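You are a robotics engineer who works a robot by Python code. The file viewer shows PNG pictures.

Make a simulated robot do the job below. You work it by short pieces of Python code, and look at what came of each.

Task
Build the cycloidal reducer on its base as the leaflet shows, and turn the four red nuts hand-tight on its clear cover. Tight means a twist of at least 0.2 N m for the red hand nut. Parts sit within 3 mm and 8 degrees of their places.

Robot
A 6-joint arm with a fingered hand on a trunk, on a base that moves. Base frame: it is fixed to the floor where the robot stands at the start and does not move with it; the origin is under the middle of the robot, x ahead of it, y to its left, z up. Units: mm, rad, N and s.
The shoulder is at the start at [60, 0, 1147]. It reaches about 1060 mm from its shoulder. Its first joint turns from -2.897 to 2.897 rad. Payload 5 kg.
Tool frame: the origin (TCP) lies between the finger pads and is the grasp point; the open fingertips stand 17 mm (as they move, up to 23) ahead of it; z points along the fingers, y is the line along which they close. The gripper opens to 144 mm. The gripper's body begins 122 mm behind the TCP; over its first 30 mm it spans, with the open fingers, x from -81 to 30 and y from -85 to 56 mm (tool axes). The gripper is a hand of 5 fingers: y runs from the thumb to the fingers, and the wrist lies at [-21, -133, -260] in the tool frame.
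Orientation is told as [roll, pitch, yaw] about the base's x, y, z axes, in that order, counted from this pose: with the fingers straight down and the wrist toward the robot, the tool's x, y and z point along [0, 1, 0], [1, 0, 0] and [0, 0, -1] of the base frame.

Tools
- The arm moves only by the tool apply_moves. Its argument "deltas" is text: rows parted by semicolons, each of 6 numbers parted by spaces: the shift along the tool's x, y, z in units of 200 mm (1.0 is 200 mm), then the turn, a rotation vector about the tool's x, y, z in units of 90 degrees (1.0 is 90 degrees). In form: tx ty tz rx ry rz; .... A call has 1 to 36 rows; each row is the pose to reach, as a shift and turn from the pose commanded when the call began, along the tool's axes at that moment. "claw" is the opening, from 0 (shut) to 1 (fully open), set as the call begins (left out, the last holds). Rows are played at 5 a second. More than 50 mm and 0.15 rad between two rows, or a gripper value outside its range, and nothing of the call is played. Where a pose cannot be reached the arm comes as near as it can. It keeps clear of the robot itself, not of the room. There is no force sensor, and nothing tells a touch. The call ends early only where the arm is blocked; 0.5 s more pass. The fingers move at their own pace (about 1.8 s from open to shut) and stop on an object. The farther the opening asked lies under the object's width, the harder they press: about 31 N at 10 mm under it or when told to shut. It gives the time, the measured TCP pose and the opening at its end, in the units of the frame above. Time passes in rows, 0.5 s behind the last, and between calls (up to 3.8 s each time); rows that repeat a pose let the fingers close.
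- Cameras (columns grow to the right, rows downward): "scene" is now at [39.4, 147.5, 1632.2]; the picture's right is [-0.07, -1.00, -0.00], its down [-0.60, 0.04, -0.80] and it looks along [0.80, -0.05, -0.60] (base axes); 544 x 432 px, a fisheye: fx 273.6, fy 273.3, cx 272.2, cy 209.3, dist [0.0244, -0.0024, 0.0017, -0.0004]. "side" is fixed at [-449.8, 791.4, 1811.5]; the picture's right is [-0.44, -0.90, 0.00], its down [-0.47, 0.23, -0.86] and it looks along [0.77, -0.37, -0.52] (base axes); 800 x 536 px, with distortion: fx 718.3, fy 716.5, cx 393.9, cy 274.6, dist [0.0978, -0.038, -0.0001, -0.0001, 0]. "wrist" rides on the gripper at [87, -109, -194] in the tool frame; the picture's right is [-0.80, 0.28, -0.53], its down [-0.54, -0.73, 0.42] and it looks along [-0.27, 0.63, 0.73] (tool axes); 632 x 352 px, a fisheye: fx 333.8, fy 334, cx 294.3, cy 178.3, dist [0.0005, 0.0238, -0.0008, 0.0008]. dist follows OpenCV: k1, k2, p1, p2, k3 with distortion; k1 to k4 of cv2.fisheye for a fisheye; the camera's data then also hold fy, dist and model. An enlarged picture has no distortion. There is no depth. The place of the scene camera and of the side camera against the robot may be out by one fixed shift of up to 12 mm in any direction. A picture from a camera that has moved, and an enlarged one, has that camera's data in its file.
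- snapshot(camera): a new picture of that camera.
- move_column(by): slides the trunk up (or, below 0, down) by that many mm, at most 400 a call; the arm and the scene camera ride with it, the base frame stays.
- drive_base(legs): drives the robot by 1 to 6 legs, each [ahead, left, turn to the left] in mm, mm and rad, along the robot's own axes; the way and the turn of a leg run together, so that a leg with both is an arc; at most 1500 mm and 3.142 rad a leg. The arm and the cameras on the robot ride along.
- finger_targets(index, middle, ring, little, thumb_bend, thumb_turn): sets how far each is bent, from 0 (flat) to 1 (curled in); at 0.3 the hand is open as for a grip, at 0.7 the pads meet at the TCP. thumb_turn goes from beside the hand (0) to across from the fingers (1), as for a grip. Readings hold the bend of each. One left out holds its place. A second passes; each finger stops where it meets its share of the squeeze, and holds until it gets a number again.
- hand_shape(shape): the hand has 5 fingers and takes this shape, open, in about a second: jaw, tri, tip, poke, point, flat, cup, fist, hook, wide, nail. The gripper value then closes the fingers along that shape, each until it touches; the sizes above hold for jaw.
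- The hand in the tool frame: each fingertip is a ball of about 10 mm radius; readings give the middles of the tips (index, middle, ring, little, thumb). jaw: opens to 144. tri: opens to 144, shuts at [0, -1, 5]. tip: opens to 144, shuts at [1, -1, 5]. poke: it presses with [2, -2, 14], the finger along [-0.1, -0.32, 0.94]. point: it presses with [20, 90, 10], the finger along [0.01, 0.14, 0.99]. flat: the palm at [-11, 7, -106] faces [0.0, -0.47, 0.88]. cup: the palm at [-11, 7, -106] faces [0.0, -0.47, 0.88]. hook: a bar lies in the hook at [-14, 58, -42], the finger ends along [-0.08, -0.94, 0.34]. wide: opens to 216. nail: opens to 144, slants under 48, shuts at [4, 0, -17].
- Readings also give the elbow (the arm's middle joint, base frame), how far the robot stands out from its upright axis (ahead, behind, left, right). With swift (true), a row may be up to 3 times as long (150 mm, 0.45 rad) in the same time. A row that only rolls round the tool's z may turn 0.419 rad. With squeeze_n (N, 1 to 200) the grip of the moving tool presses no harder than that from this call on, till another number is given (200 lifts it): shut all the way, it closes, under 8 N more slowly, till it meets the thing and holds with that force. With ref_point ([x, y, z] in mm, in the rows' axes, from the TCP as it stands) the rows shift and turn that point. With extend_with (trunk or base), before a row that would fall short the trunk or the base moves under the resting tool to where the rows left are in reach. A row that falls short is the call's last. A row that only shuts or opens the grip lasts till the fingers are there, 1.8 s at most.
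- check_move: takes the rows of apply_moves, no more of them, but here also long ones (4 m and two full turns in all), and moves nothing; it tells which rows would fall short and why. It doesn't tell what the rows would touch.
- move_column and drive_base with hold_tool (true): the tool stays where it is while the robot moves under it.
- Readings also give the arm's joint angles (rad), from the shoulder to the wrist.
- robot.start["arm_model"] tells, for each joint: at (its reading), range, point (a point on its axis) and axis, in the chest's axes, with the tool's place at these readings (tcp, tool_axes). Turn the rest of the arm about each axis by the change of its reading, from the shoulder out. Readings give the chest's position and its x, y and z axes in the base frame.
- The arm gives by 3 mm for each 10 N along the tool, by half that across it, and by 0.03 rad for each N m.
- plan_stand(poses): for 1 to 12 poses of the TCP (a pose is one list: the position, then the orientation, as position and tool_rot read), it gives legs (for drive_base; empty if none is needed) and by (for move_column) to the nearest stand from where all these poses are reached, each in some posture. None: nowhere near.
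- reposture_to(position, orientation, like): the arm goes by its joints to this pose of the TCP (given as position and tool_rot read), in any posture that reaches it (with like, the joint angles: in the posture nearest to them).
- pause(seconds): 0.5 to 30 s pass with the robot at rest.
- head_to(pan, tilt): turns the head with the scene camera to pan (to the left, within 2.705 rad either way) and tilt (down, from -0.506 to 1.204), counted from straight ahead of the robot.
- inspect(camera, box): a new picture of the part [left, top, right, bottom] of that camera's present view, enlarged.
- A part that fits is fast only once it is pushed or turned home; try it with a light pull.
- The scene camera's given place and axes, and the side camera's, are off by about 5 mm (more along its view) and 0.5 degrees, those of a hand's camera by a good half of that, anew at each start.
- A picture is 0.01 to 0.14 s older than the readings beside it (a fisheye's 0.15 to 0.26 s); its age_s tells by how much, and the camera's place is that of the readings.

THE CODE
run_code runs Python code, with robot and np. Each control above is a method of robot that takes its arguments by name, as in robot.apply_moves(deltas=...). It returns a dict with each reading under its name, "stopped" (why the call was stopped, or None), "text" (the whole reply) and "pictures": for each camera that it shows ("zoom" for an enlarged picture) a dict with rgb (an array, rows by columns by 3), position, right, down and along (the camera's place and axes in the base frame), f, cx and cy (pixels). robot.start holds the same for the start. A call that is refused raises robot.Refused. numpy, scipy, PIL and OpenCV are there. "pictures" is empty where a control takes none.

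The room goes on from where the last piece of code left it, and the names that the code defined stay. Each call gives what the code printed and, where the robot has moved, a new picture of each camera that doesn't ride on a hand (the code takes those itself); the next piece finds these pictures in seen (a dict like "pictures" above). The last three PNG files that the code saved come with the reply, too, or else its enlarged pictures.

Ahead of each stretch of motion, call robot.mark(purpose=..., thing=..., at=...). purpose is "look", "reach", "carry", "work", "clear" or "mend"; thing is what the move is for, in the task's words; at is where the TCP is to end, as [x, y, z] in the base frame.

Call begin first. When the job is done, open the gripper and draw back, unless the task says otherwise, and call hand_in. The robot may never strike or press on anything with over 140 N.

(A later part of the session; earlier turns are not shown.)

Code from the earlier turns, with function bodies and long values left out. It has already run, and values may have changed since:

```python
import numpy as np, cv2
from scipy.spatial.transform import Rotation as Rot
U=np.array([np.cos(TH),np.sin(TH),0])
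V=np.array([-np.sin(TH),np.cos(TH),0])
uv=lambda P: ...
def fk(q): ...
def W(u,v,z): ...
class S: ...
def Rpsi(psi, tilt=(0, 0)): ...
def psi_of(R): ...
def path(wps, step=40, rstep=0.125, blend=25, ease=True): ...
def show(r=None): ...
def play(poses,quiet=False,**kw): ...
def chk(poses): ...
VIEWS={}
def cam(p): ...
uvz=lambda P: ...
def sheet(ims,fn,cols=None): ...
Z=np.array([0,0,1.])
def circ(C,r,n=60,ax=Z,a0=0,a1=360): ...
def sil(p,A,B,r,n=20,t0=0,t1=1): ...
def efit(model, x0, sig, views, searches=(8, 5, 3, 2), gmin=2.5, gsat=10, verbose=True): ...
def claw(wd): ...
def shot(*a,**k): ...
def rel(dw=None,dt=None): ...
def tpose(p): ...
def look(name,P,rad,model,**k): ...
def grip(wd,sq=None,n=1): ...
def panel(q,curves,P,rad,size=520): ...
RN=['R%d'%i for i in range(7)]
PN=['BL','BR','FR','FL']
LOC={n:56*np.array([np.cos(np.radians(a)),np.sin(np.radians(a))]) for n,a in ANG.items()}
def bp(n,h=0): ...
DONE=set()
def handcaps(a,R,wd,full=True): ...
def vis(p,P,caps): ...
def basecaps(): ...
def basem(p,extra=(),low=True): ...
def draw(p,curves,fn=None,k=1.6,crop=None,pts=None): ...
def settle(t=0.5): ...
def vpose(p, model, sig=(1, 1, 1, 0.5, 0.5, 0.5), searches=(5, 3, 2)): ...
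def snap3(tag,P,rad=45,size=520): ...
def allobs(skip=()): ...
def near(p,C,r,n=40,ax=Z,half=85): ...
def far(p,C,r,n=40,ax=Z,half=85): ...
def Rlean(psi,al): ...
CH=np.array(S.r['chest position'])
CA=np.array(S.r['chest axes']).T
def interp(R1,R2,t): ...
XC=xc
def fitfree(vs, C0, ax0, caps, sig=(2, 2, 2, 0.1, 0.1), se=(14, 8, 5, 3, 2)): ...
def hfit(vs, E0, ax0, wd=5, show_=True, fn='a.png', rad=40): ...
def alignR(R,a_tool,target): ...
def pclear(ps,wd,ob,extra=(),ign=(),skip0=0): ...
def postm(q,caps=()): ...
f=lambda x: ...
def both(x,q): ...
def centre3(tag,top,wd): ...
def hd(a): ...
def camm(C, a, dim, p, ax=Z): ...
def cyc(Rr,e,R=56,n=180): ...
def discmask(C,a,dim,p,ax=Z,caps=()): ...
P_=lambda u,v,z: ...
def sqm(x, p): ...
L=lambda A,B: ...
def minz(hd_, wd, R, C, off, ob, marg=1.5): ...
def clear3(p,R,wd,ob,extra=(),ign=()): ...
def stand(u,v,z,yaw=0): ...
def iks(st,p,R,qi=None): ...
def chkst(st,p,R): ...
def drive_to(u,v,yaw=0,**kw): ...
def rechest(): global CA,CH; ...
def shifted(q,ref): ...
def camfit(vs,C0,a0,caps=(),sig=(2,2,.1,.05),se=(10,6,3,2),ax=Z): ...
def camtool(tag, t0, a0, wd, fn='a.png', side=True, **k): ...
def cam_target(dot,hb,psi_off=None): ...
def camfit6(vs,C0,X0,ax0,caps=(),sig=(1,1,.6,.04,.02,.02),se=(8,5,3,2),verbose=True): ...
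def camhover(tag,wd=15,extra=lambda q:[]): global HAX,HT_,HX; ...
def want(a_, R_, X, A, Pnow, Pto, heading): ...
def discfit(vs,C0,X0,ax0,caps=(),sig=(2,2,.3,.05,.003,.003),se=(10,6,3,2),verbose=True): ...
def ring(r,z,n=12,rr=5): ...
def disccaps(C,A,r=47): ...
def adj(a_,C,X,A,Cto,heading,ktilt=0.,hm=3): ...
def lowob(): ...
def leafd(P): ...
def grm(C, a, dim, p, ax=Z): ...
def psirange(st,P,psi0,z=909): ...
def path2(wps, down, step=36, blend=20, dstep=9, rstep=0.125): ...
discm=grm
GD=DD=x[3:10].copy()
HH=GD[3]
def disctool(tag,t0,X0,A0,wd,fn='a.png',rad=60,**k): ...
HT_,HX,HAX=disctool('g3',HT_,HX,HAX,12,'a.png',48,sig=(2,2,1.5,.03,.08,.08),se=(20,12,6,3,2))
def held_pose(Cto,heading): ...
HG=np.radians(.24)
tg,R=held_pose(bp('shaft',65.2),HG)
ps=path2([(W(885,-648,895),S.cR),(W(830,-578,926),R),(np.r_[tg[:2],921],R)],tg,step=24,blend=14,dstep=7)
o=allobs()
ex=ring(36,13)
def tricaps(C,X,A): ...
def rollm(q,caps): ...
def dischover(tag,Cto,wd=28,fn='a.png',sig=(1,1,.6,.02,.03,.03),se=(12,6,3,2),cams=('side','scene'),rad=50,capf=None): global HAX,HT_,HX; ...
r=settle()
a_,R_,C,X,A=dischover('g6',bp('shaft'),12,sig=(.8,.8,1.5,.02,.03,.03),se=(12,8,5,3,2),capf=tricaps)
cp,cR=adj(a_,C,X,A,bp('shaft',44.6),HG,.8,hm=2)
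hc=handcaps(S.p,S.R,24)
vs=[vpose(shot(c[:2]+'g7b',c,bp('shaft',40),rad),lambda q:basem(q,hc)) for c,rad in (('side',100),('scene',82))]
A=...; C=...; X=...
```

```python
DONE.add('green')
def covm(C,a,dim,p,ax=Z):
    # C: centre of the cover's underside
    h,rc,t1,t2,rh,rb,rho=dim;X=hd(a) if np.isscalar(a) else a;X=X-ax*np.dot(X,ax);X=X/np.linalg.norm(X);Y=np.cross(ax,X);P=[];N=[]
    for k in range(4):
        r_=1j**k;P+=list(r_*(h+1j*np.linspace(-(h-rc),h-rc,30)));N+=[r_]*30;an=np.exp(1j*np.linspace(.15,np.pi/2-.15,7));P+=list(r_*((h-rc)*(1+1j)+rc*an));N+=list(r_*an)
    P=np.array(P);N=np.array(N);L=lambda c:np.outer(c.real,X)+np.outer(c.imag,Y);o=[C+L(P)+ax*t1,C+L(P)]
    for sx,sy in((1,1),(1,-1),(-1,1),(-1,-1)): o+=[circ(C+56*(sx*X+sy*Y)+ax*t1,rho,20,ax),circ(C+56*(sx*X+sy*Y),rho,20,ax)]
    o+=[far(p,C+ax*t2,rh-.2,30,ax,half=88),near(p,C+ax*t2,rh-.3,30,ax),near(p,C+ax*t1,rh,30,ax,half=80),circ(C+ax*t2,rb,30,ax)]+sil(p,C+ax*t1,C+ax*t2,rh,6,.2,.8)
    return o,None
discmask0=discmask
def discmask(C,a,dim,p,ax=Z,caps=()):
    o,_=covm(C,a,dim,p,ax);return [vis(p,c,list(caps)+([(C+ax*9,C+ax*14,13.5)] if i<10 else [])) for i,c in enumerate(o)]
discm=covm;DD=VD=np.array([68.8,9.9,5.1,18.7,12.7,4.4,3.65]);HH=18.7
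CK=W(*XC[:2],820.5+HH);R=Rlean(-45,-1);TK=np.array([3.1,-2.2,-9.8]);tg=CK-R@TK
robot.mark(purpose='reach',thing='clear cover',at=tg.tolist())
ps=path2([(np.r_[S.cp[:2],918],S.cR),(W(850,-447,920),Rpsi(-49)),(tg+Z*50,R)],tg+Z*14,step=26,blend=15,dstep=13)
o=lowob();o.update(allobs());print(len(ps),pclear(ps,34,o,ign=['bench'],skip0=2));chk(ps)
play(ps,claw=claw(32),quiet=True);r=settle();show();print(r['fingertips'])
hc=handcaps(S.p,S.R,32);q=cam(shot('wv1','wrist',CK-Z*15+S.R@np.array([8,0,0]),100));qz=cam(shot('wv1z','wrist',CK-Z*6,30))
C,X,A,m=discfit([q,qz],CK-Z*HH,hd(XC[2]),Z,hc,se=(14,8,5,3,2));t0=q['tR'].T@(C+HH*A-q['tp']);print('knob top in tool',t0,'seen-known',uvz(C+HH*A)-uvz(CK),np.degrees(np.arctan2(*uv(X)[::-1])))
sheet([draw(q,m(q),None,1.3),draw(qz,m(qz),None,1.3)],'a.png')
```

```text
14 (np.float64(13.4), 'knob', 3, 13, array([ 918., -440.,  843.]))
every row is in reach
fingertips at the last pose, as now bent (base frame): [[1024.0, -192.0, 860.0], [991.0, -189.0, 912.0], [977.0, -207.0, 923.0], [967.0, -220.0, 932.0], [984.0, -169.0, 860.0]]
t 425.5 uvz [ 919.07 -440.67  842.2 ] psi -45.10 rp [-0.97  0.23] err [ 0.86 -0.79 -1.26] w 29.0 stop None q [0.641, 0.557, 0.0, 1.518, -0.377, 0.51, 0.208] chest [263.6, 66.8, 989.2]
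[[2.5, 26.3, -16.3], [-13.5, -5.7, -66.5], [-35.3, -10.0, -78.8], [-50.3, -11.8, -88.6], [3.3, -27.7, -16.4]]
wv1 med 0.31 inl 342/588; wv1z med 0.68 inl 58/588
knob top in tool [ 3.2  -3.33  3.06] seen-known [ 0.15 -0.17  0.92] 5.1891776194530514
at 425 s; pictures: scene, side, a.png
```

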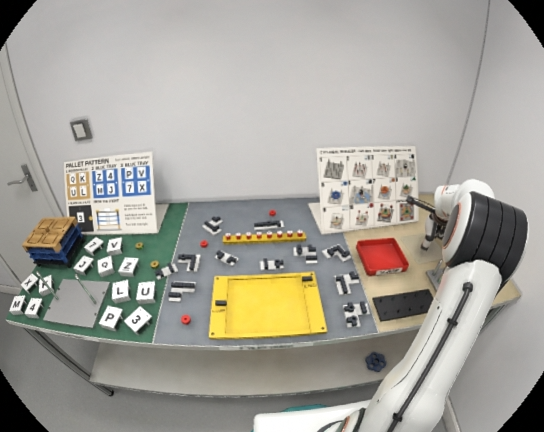

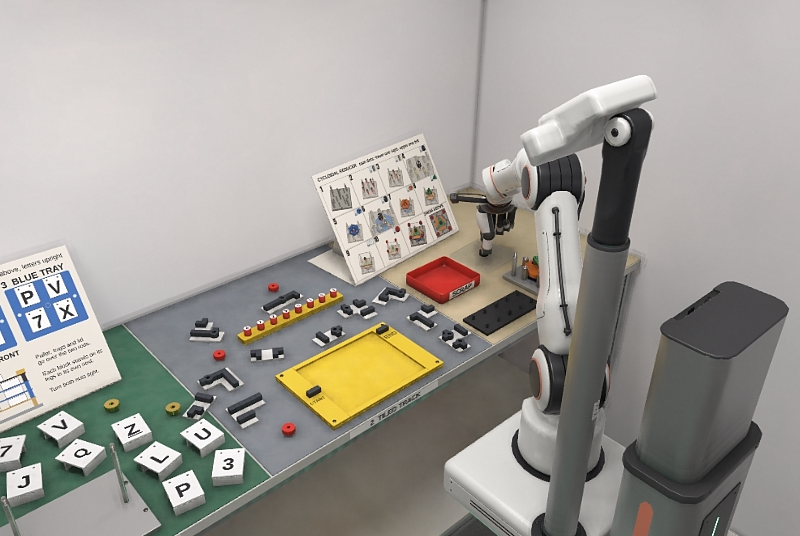

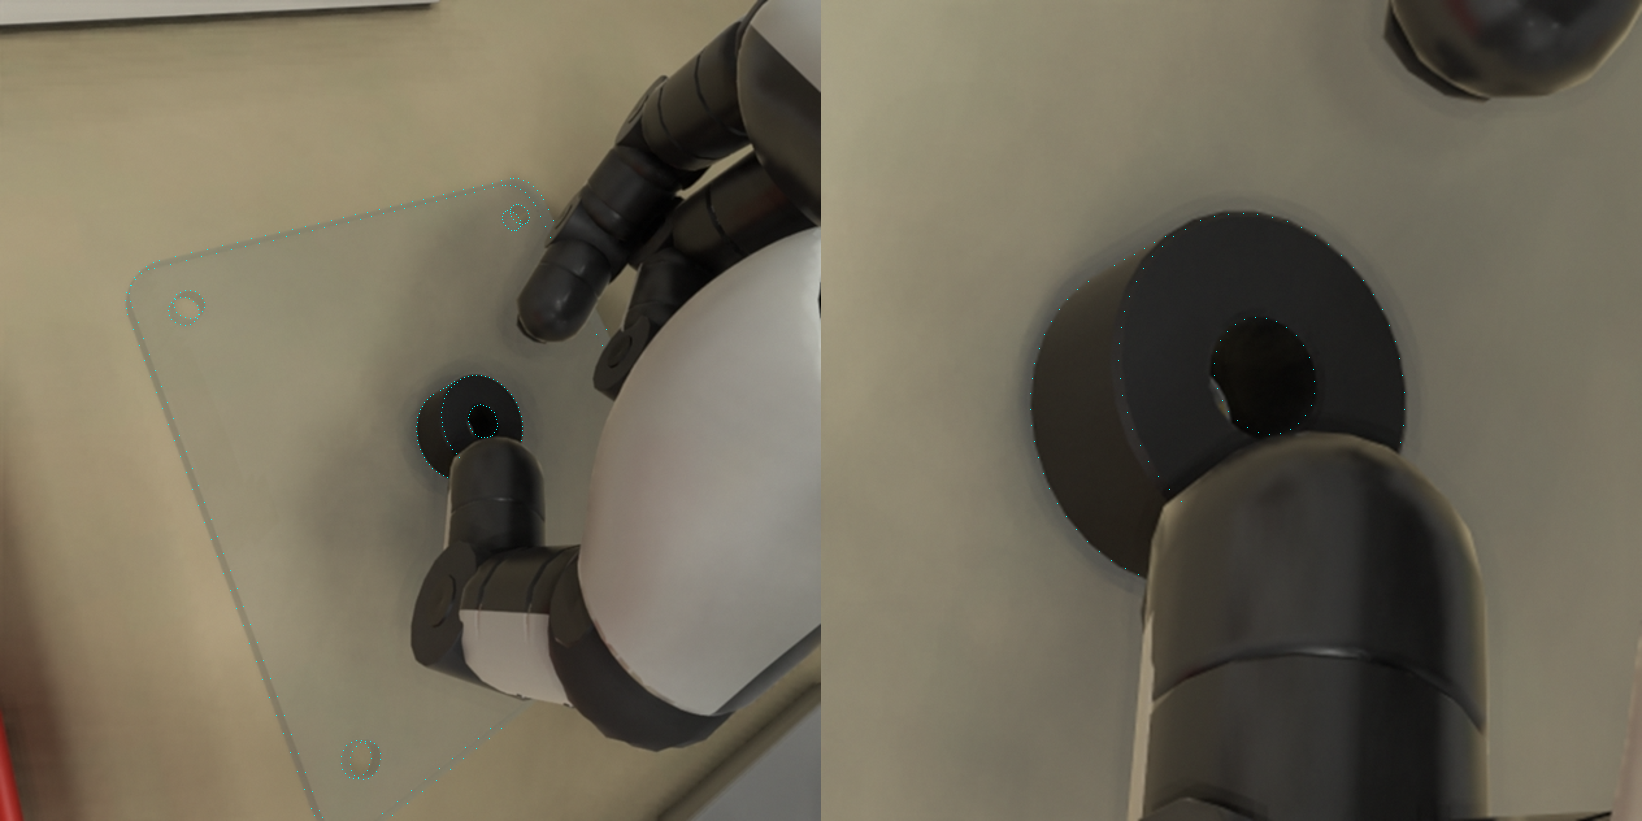

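```python
def covtool(tag,t0,X0,A0,wd,fn='a.png',**k):
    hc=[(x,y,r-.5) for x,y,r in handcaps(S.p,S.R,wd)];C0=S.p+S.R@t0;q=cam(shot('w'+tag,'wrist',C0-Z*15+S.R@np.array([8,0,0]),100));qz=cam(shot('wz'+tag,'wrist',C0-Z*6,30));a,R=q['tp'],q['tR'];A0=R@A0;C0=a+R@t0
    C,X,A,m=discfit([q,qz],C0-HH*A0,R@X0,A0,hc,**k);t=R.T@(C+HH*A-a);print('knob top in tool',t,'z',(C+HH*A)[2],'tilt',uv(A)*57.3,'heading',np.degrees(np.arctan2(*uv(X)[::-1])))
    sheet([draw(q,m(q),None,1.1),draw(qz,m(qz),None,1.1)],fn);return t,R.T@X,R.T@A
TK=np.array([3.1,-2.0,-10.8]);HX,HAX=q['tR'].T@X,q['tR'].T@A;d=S.cR@(t0-TK)
play(path([(rel(d*[1,1,.3]),S.cR),(rel(d),S.cR)],step=5,blend=2));settle()
HT_,HX,HAX=covtool('v2',TK,HX,HAX,30,'b.png',sig=(2,2,1,.02,.003,.003))
assert abs(HT_[0]-3.1)<1.2 and abs(HT_[1]+2.0)<2.5 and -12.5<HT_[2]<-9.2
grip(0,10,2)
robot.mark(purpose='carry',thing='clear cover',at=bp('shaft',62).tolist())
play([(rel(Z*3),S.cR),(rel(Z*8),S.cR),(rel(Z*14),S.cR),(rel(Z*18),S.cR)]);r=settle();print(r['fingertips'])
HT_,HX,HAX=covtool('v3',HT_,HX,HAX,15,'a.png',sig=(2,2,1.5,.03,.08,.08),se=(20,12,6,3,2))
s_=cam(shot('siv3','side',CK+Z*10,120));draw(s_,covm(S.p+S.R@(HT_-HH*HAX),S.R@HX,DD,s_,S.R@HAX)[0],'c.png',1.3)
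```

```text
t 427.0 uvz [ 918.16 -440.22  829.7 ] psi -45.10 rp [-0.97  0.23] err [ 1.09 -1.13  0.1 ] w 29.0 stop None q [0.641, 0.571, 0.0, 1.534, -0.384, 0.478, 0.232] chest [262.6, 67.5, 990.2]
wv2 med 0.25 inl 354/588; wzv2 med 0.80 inl 62/588
knob top in tool [  3.25  -2.43 -10.56] z 840.2161465491472 tilt [0.21 0.33] heading 5.231769591326261
t 429.2 uvz [ 917.31 -440.29  829.8 ] psi -45.10 rp [-0.97  0.23] err [ 0.29 -1.43  0.2 ] w 15.7 stop None q [0.641, 0.571, 0.0, 1.534, -0.386, 0.478, 0.234] chest [262.5, 67.5, 990.3]
[3.6, 16.7, -15.7] [2.2, -22.0, -16.4]
t 430.5 uvz [ 917.75 -439.79  848.1 ] psi -45.21 rp [-0.97  0.23] err [ 0.59 -0.83  0.5 ] w 14.4 stop None q [0.641, 0.548, 0.0, 1.522, -0.377, 0.518, 0.201] chest [262.6, 67.5, 990.2]
[[4.2, 17.3, -15.0], [-11.3, -3.0, -83.3], [-36.5, -7.4, -93.7], [-52.5, -8.1, -100.3], [2.2, -22.0, -16.4]]
wv3 med 0.28 inl 341/588; wzv3 med 0.82 inl 53/588
knob top in tool [ 3.42 -2.03 -9.29] z 856.1176274104745 tilt [1.73 1.02] heading 5.471696204413421
at 431 s; pictures: scene, side, b.png, a.png, c.png
```

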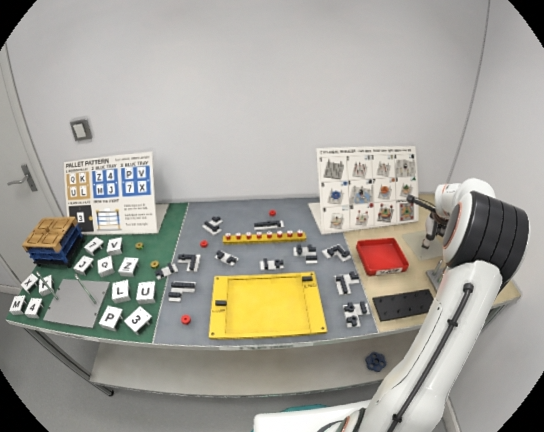

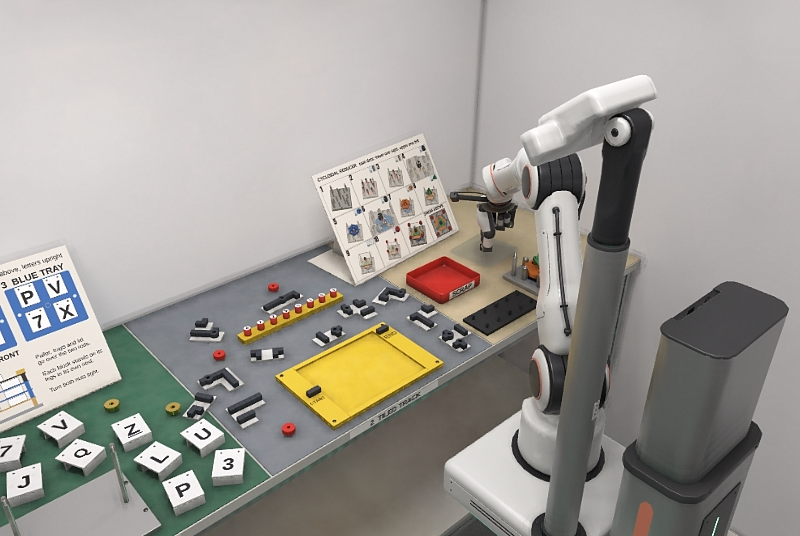

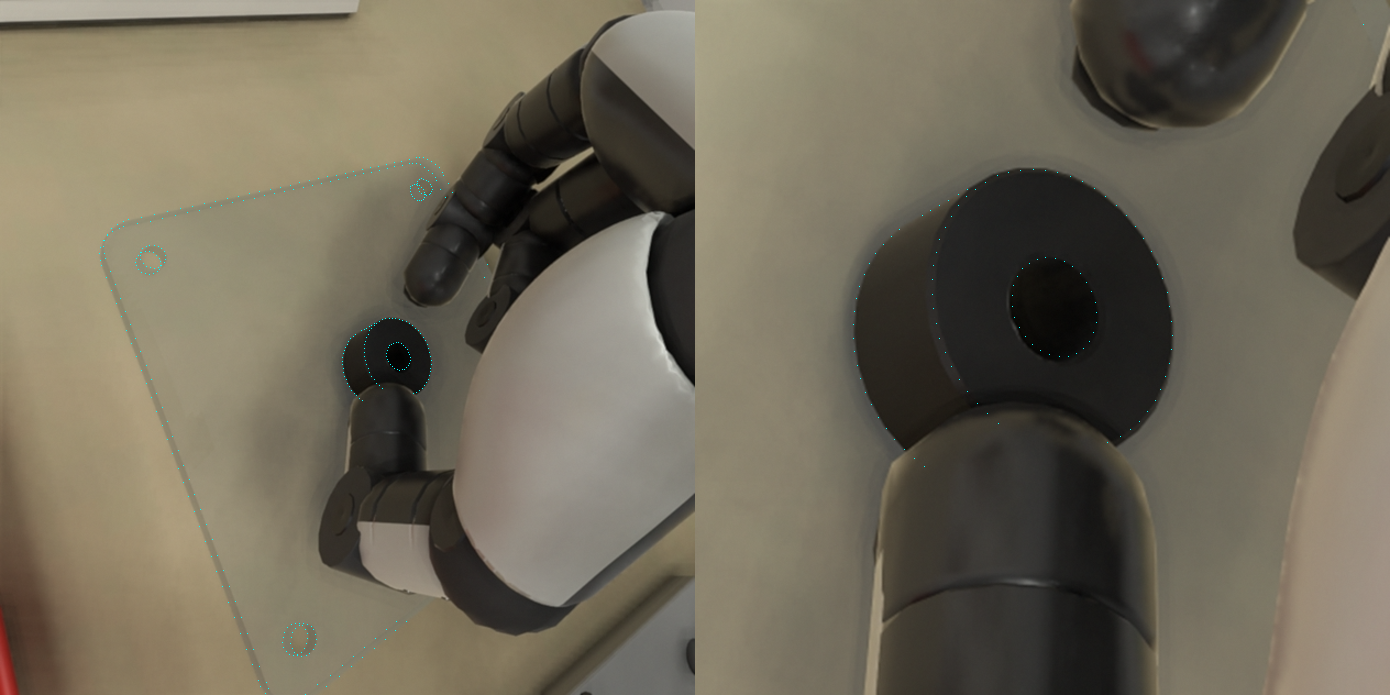

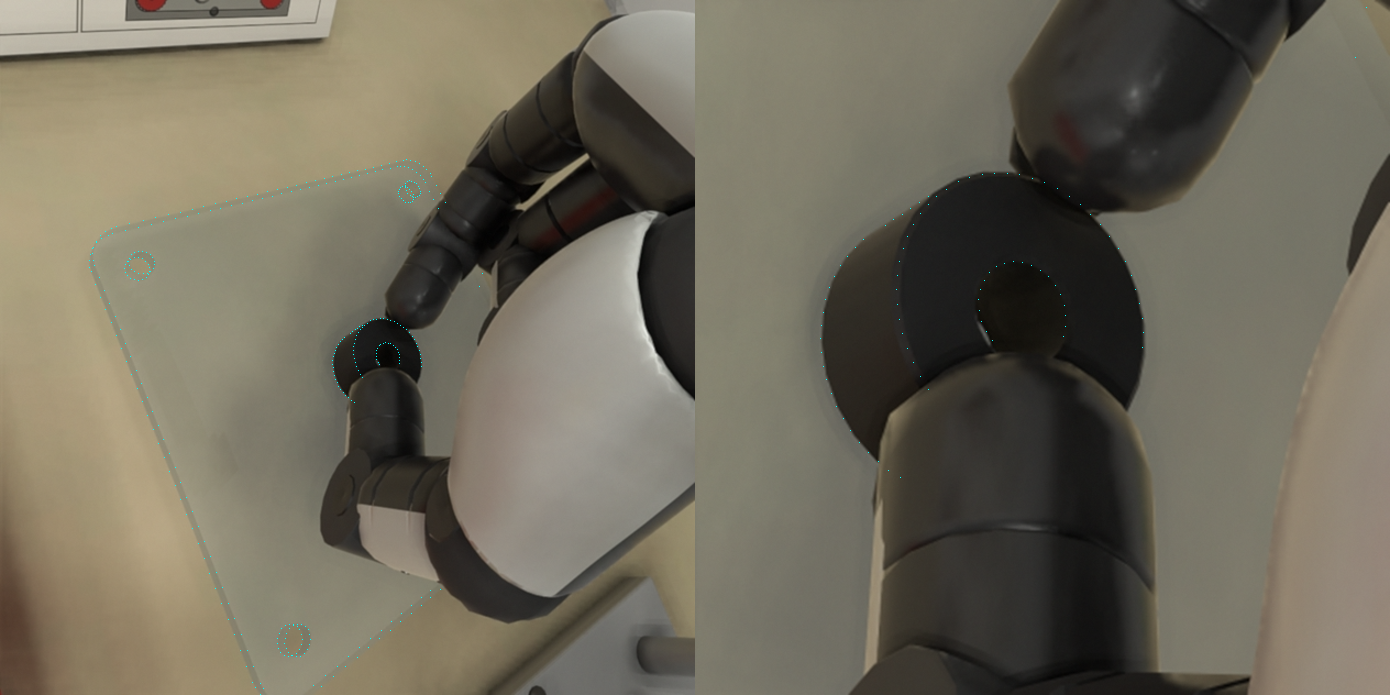

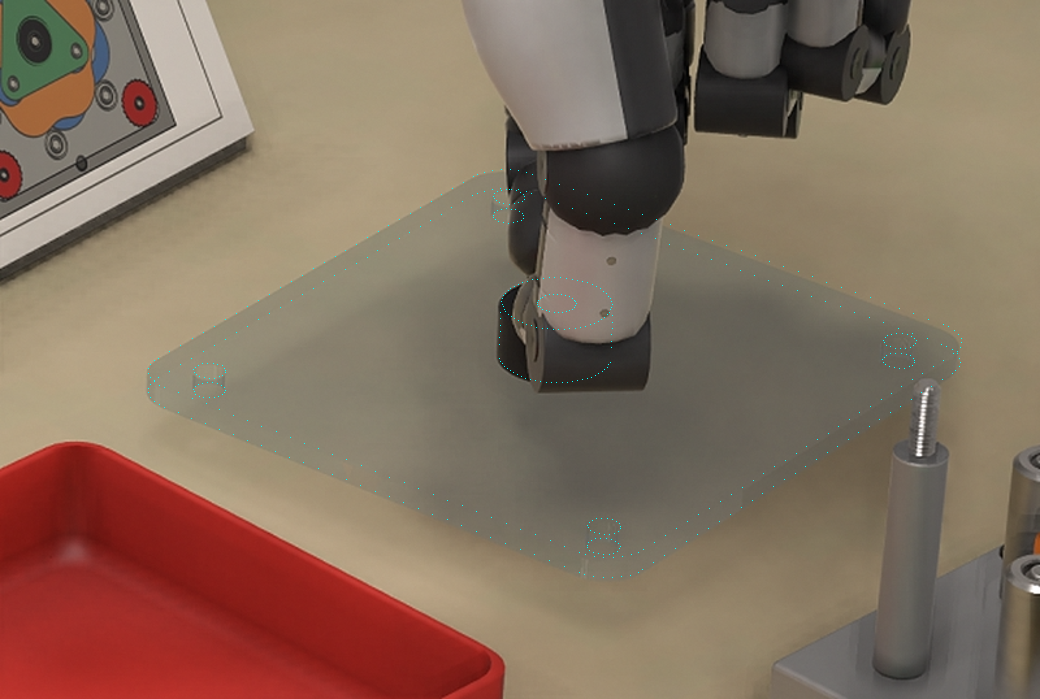

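```python
tg,R=held_pose(bp('shaft',76.5),HG)
ps=path2([(np.r_[S.cp[:2]+[-6,-2],930],interp(S.cR,R,.6)),(np.r_[tg[:2],931],R)],tg,step=19,blend=13,dstep=6)
e1=HX;e2=np.cross(HAX,HX);cc=HT_-16*HAX;P=[cc+68*(a*e1+b*e2) for a,b in((1,1),(1,-1),(-1,-1),(-1,1))];ex=[(P[i],P[i-1],3) for i in range(4)]
print(len(ps),psi_of(R),pclear(ps[:-2],15,allobs(),ex,ign=['bench','cover']));chk(ps)
play(ps,quiet=True);r=settle();show();print(r['fingertips'])
def postsm(q,caps=()):
    o=[];bc=basecaps();ex=[(bp([0,0],5),bp([0,0],20),56)]
    for n in PN:
        cs=sil(q,bp(n),bp(n,54),5.92,20,.08,.97)+[near(q,bp(n),5.92,16,half=75),near(q,bp(n,54),5.92,24,half=130),far(q,bp(n,69.4),2.9,12,half=90)]+sil(q,bp(n,54),bp(n,70.3),2.85,6,.3,.8)
        cp_=[v for k,v in bc.items() if k not in(n,n+'s')]+list(caps);o+=[(c,vis(q,c,cp_)) for c in cs]
    return o
def armcaps():
    rechest();_,_,pts=fk(np.array(S.r['joint angles']));P=[CH+CA@x for x in pts]
    return [(P[1],P[3],72),(P[3],P[4],70),(P[4],P[5],58),(P[5],P[6],58)]
def covhover(tag,wd=15,fn='a.png',sig=(1,1,.6,.02,.03,.03),se=(12,6,3,2)):
    global HT_,HAX,HX
    A0=S.R@HAX;C0=S.p+S.R@HT_-HH*A0;ex=handcaps(S.p,S.R,wd)+[(C0+A0*9,C0+A0*14,14)];ac=armcaps()
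    p=look('w'+tag,bp('shaft',55)+S.R@np.array([12,0,0]),112,lambda q:postsm(q,ex));a,R=tpose(p);A0=R@HAX;C0=a+R@HT_-HH*A0
    vs=[cam(p),cam(shot('wz'+tag,'wrist',C0+Z*12,30))]+[vpose(shot(c[:2]+tag,c,bp('shaft',55),r_),lambda q:postsm(q,ex+ac)) for c,r_ in (('side',115),('scene',100))]
    hc=[(x,y,r-.5) for x,y,r in handcaps(a,R,wd)]
    f=lambda x:(C0+U*x[0]+V*x[1]+Z*x[2],Rot.from_rotvec(U*x[4]+V*x[5]+Z*x[3]).apply(R@HX),Rot.from_rotvec(U*x[4]+V*x[5]).apply(A0))
    M={id(q):discmask(C0,R@HX,DD,q,A0,hc+(ac if q['cam']!='wrist' else [])) for q in vs};mod=lambda x,q:list(zip((lambda C,X,A:covm(C,X,DD,q,A)[0])(*f(x)),M[id(q)]))
    x=efit(mod,np.zeros(6),sig,vs,se,gmin=1,gsat=5);C,X,A=f(x);HT_,HAX,HX=R.T@(C+HH*A-a),R.T@A,R.T@X;Y=np.cross(A,X)
    print('top in tool',HT_,'tilt',uv(A)*57.3,'heading',np.degrees(np.arctan2(*uv(X)[::-1])),'underside - foot',uvz(C)-uvz(bp('shaft')))
    print({n:(uvz(C+LOC[n][0]*X+LOC[n][1]*Y)-uvz(bp(n))).round(1) for n in PN})
    sheet([draw(q,mod(x,q)+postsm(q,ex),None,800/q['rgb'].shape[1]) for q in (vs[0],vs[2],vs[3])],fn,2);return a,R,C,X,A
a_,R_,C,X,A=covhover('v4')
```

```text
19 -50.43880161125398 (np.float64(15.3), 'FLs', 21, 16, array([ 731., -465.,  926.]))
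every row is in reach
fingertips at the last pose, as now bent (base frame): [[844.0, -264.0, 934.0], [817.0, -266.0, 1002.0], [800.0, -283.0, 1011.0], [789.0, -297.0, 1018.0], [811.0, -242.0, 936.0]]
t 435.8 uvz [ 729.53 -466.03  920.  ] psi -50.42 rp [ 0.74 -0.63] err [-0.97 -1.25  1.2 ] w 14.9 stop None q [0.909, 0.152, 0.0, 1.899, -0.066, 0.503, -0.194] chest [262.3, 68.3, 991.7]
[[4.2, 17.3, -15.0], [-11.3, -3.0, -83.3], [-36.0, -6.5, -92.3], [-51.9, -6.4, -99.6], [2.2, -22.0, -16.4]]
wv4 med 0.37 inl 209/312
true [ 731.51 -464.47  920.02] true-cmd [ 0.71  0.6   1.21 -5.43 -3.29 -1.25] read-cmd [-1.27 -0.95  1.2 ] camread-cmd [0.83 0.51 1.28]
wv4 med 0.46 inl 328/588; wzv4 med 0.70 inl 54/588; siv4 med 0.45 inl 91/588; scv4 med 0.44 inl 174/588
top in tool [ 3.68 -2.32 -9.15] tilt [-0.02  2.52] heading 1.1346787983963873 underside - foot [ 0.72  0.23 77.58]
{'BL': array([-0.2,  1. , 75.1]), 'BR': array([ 1.6,  1.2, 80. ]), 'FR': array([ 1.6, -0.6, 80. ]), 'FL': array([-0.1, -0.7, 75.1])}
at 436 s; pictures: scene, side, a.png
```

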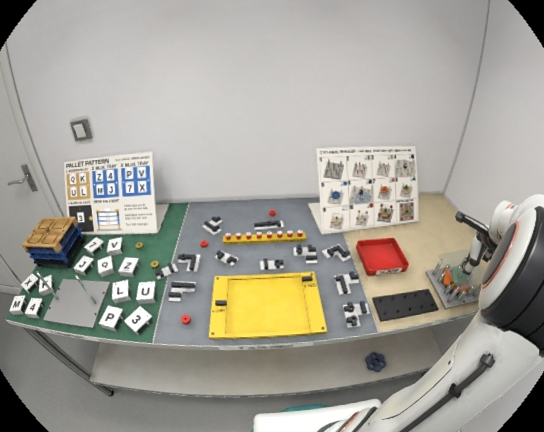

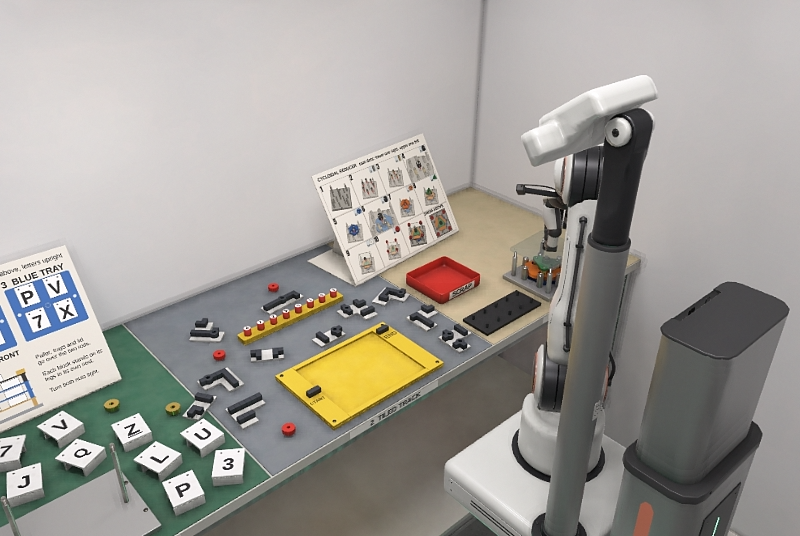

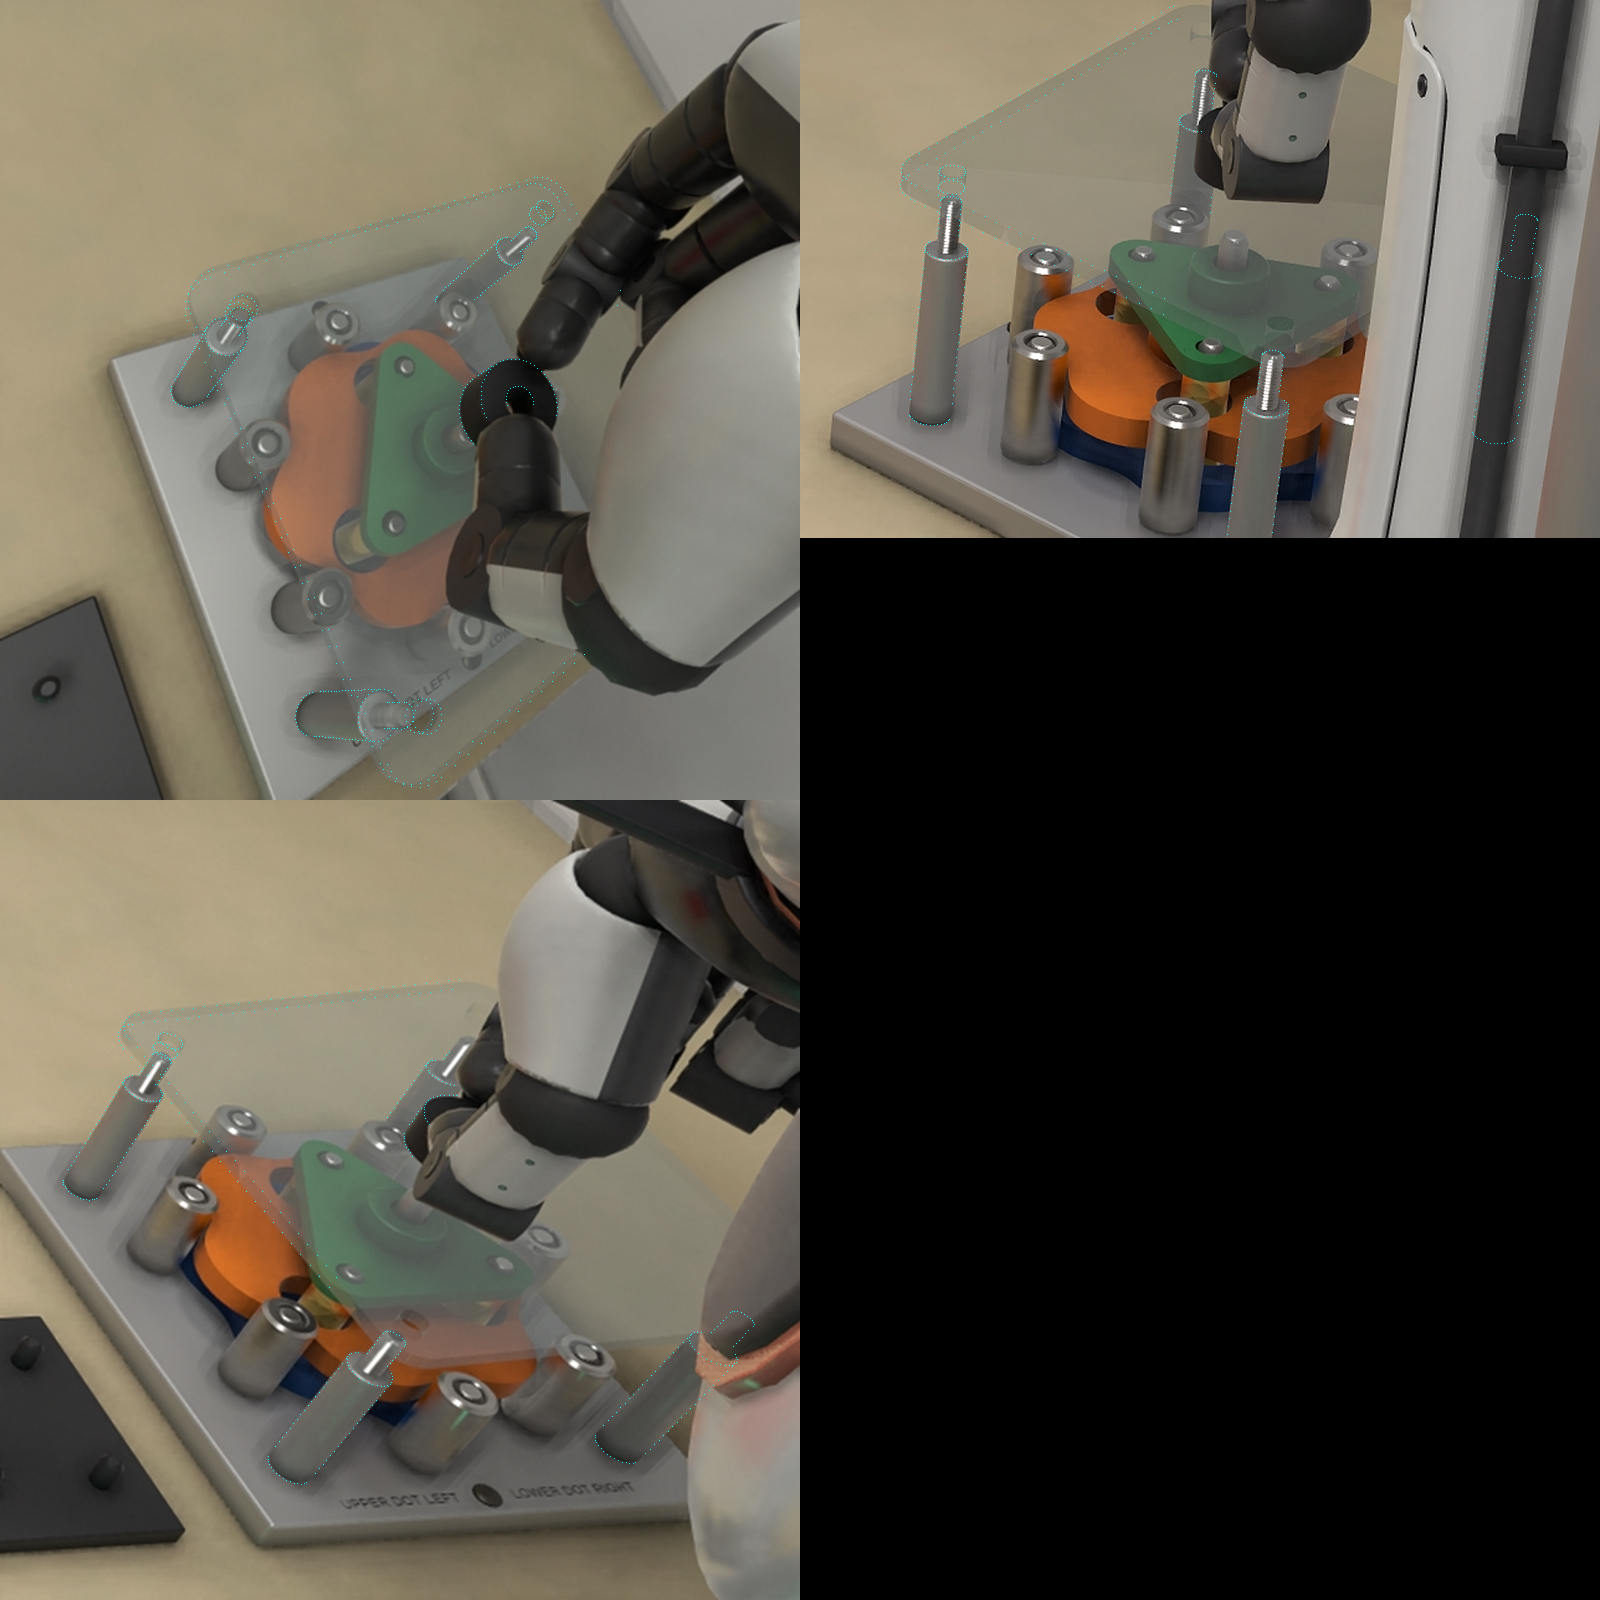

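```python
cp,cR=adj(a_,C,X,A,bp('shaft',73),HG,.9,hm=0)
play([(S.cp+(cp-S.cp)*.55,interp(S.cR,cR,.6)),(cp,cR)],quiet=True);settle();show()
a_,R_,C,X,A=covhover('v5',sig=(.8,.8,.6,.015,.02,.02),se=(10,5,3,2))
```

```text
t 436.9 uvz [ 729.44 -466.    914.3 ] psi -51.28 rp [2.46 1.15] err [-0.48 -0.49  0.21] w 14.9 stop None q [0.923, 0.175, 0.0, 1.876, -0.035, 0.543, -0.222] chest [262.3, 68.2, 991.7]
wv5 med 0.34 inl 218/312
true [ 730.7  -464.9   914.87] true-cmd [ 0.67  0.75  0.78 -1.05 -2.84  0.15] read-cmd [-0.59 -0.34  0.21] camread-cmd [ 0.32 -0.25  0.9 ]
wv5 med 0.39 inl 331/588; wzv5 med 0.72 inl 52/588; siv5 med 0.42 inl 81/588; scv5 med 0.42 inl 170/588
top in tool [ 3.66 -2.33 -9.13] tilt [-0.17 -0.09] heading 0.38864115053279713 underside - foot [-0.    0.21 72.56]
{'BL': array([-0.2,  0.4, 72.8]), 'BR': array([ 0.1,  0.4, 72.7]), 'FR': array([ 0.1,  0.1, 72.3]), 'FL': array([-0.2,  0.1, 72.5])}
at 437 s; pictures: scene, side, a.png
```

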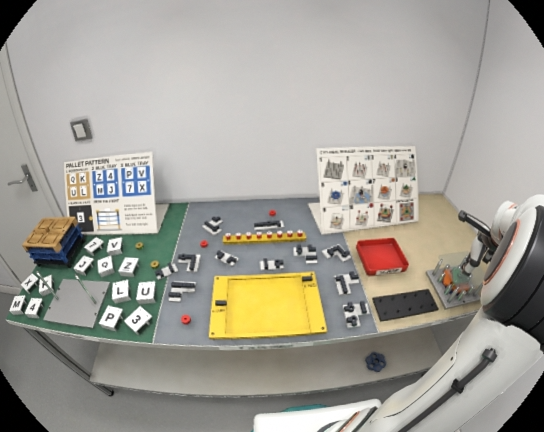

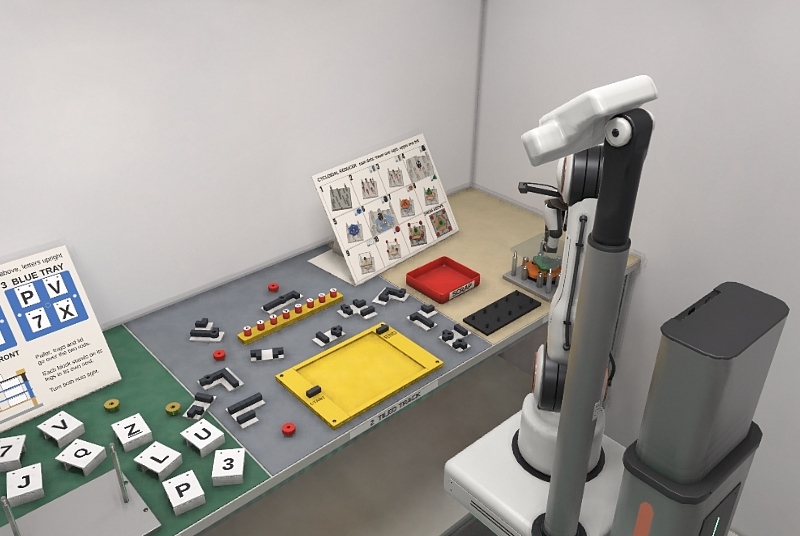

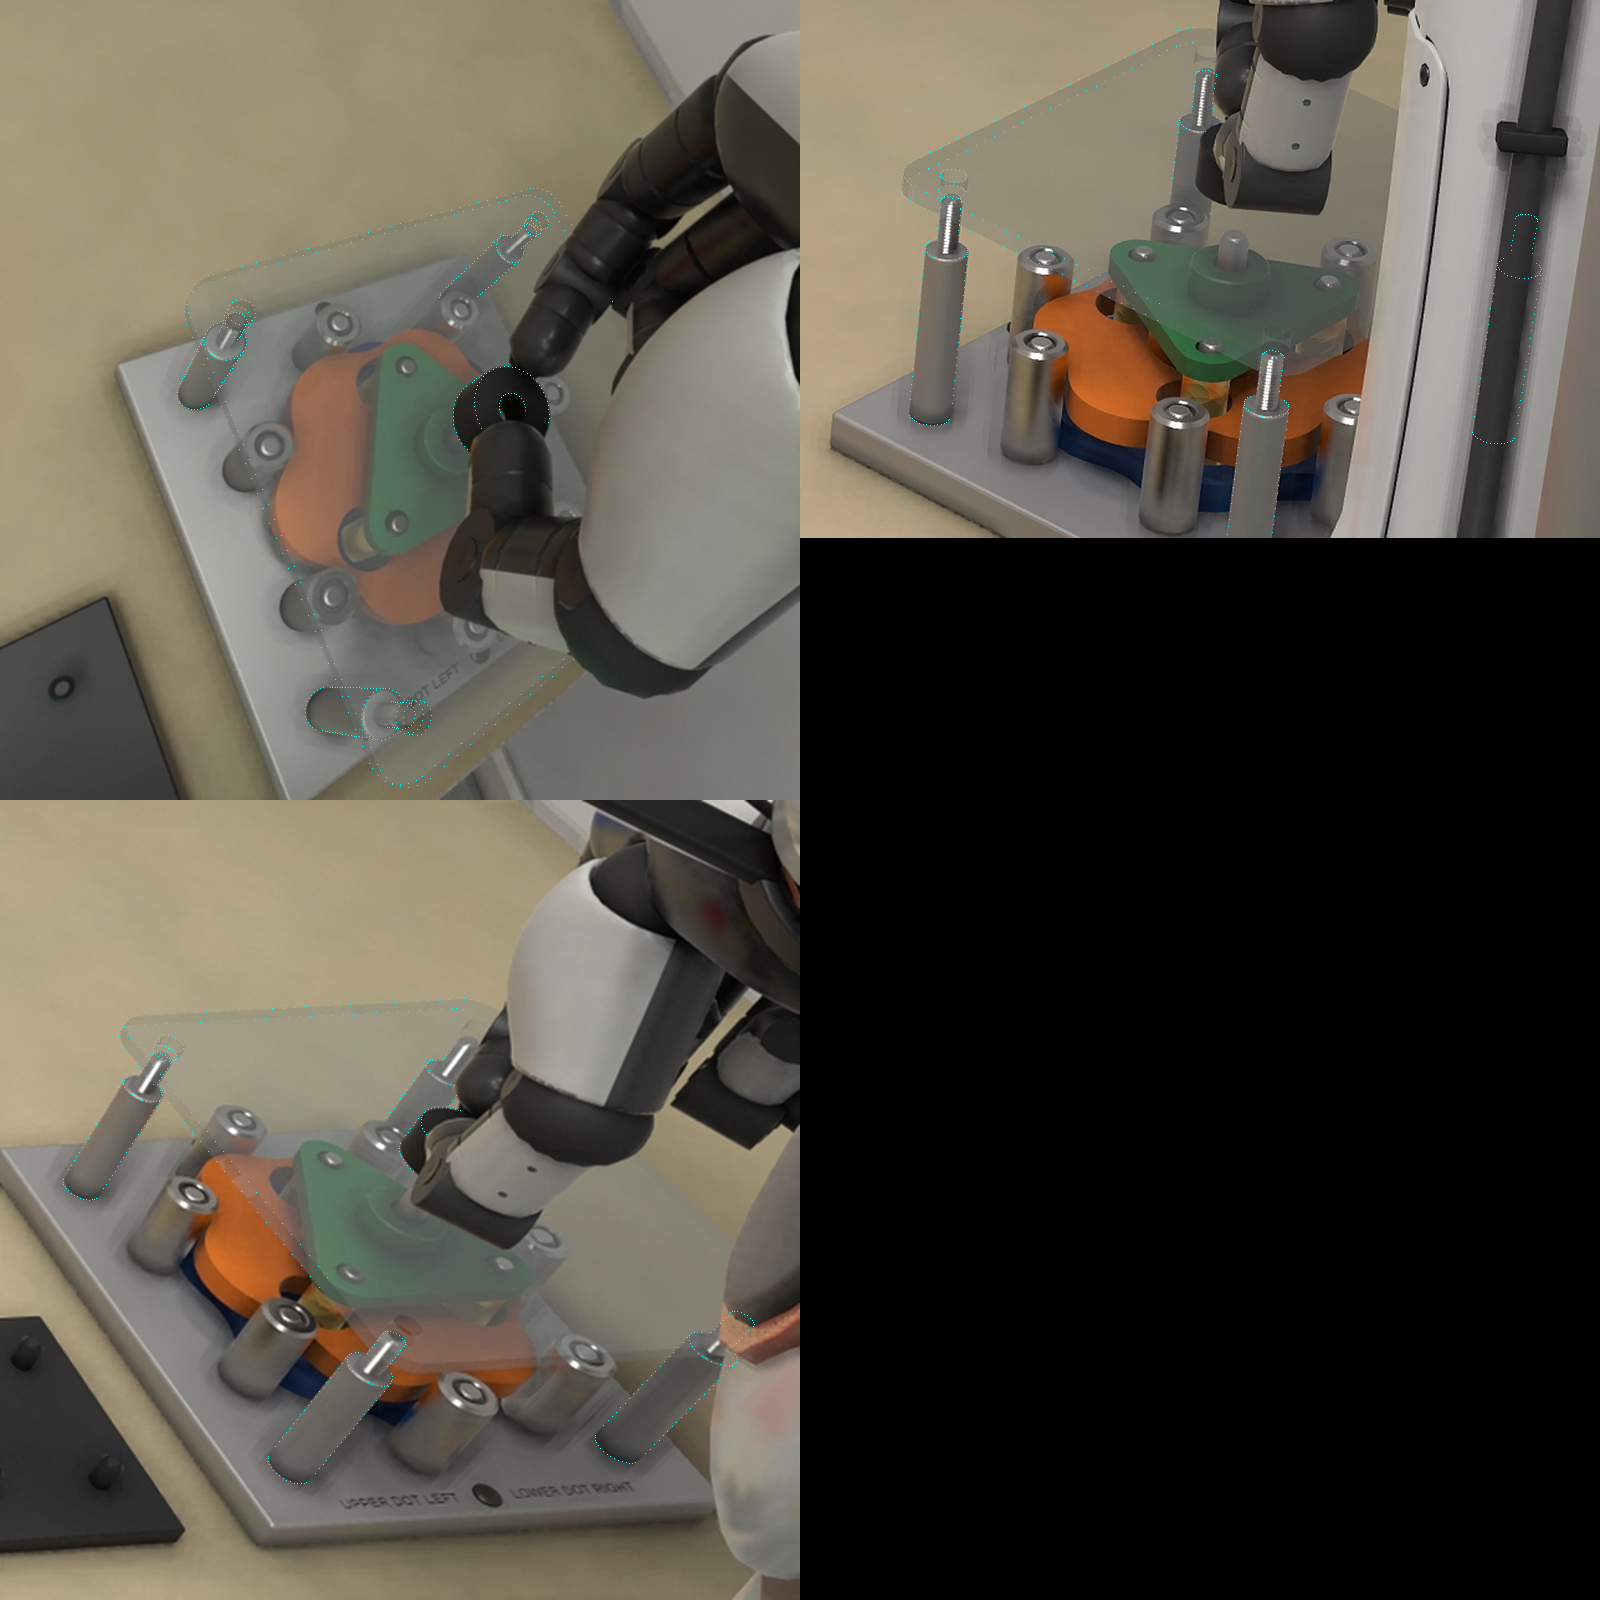

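```python
d=W(0,-.15,0)
play([(rel(d-Z*1.3),S.cR),(rel(d-Z*2.8),S.cR),(rel(d-Z*4.8),S.cR),(rel(d-Z*7.3),S.cR)],quiet=True);settle();show()
a_,R_,C,X,A=covhover('v6',sig=(.8,.8,1.5,.015,.03,.03),se=(14,8,5,3,2))
```

```text
t 438.6 uvz [ 730.36 -466.04  907.3 ] psi -51.28 rp [2.52 1.26] err [ 0.38 -0.14  0.51] w 14.9 stop None q [0.922, 0.183, 0.0, 1.883, -0.028, 0.524, -0.218] chest [262.4, 68.2, 991.7]
wv6 med 0.44 inl 202/312
true [ 731.6  -464.95  908.71] true-cmd [ 1.58  0.86  1.92 -1.75 -3.94 -0.36] read-cmd [ 0.33 -0.24  0.51] camread-cmd [1.59 0.84 3.07]
wv6 med 0.49 inl 277/588; wzv6 med 0.83 inl 53/588; siv6 med 0.97 inl 63/588; scv6 med 0.54 inl 147/588
top in tool [ 3.61 -2.22 -9.  ] tilt [0.92 0.71] heading -0.3018716770913517 underside - foot [ 0.56 -0.19 66.28]
{'BL': array([ 1.1, -0.7, 64.7]), 'BR': array([ 0. , -0.7, 66.1]), 'FR': array([ 0.1,  0.3, 67.8]), 'FL': array([ 1.1,  0.3, 66.5])}
at 439 s; pictures: scene, side, a.png
```

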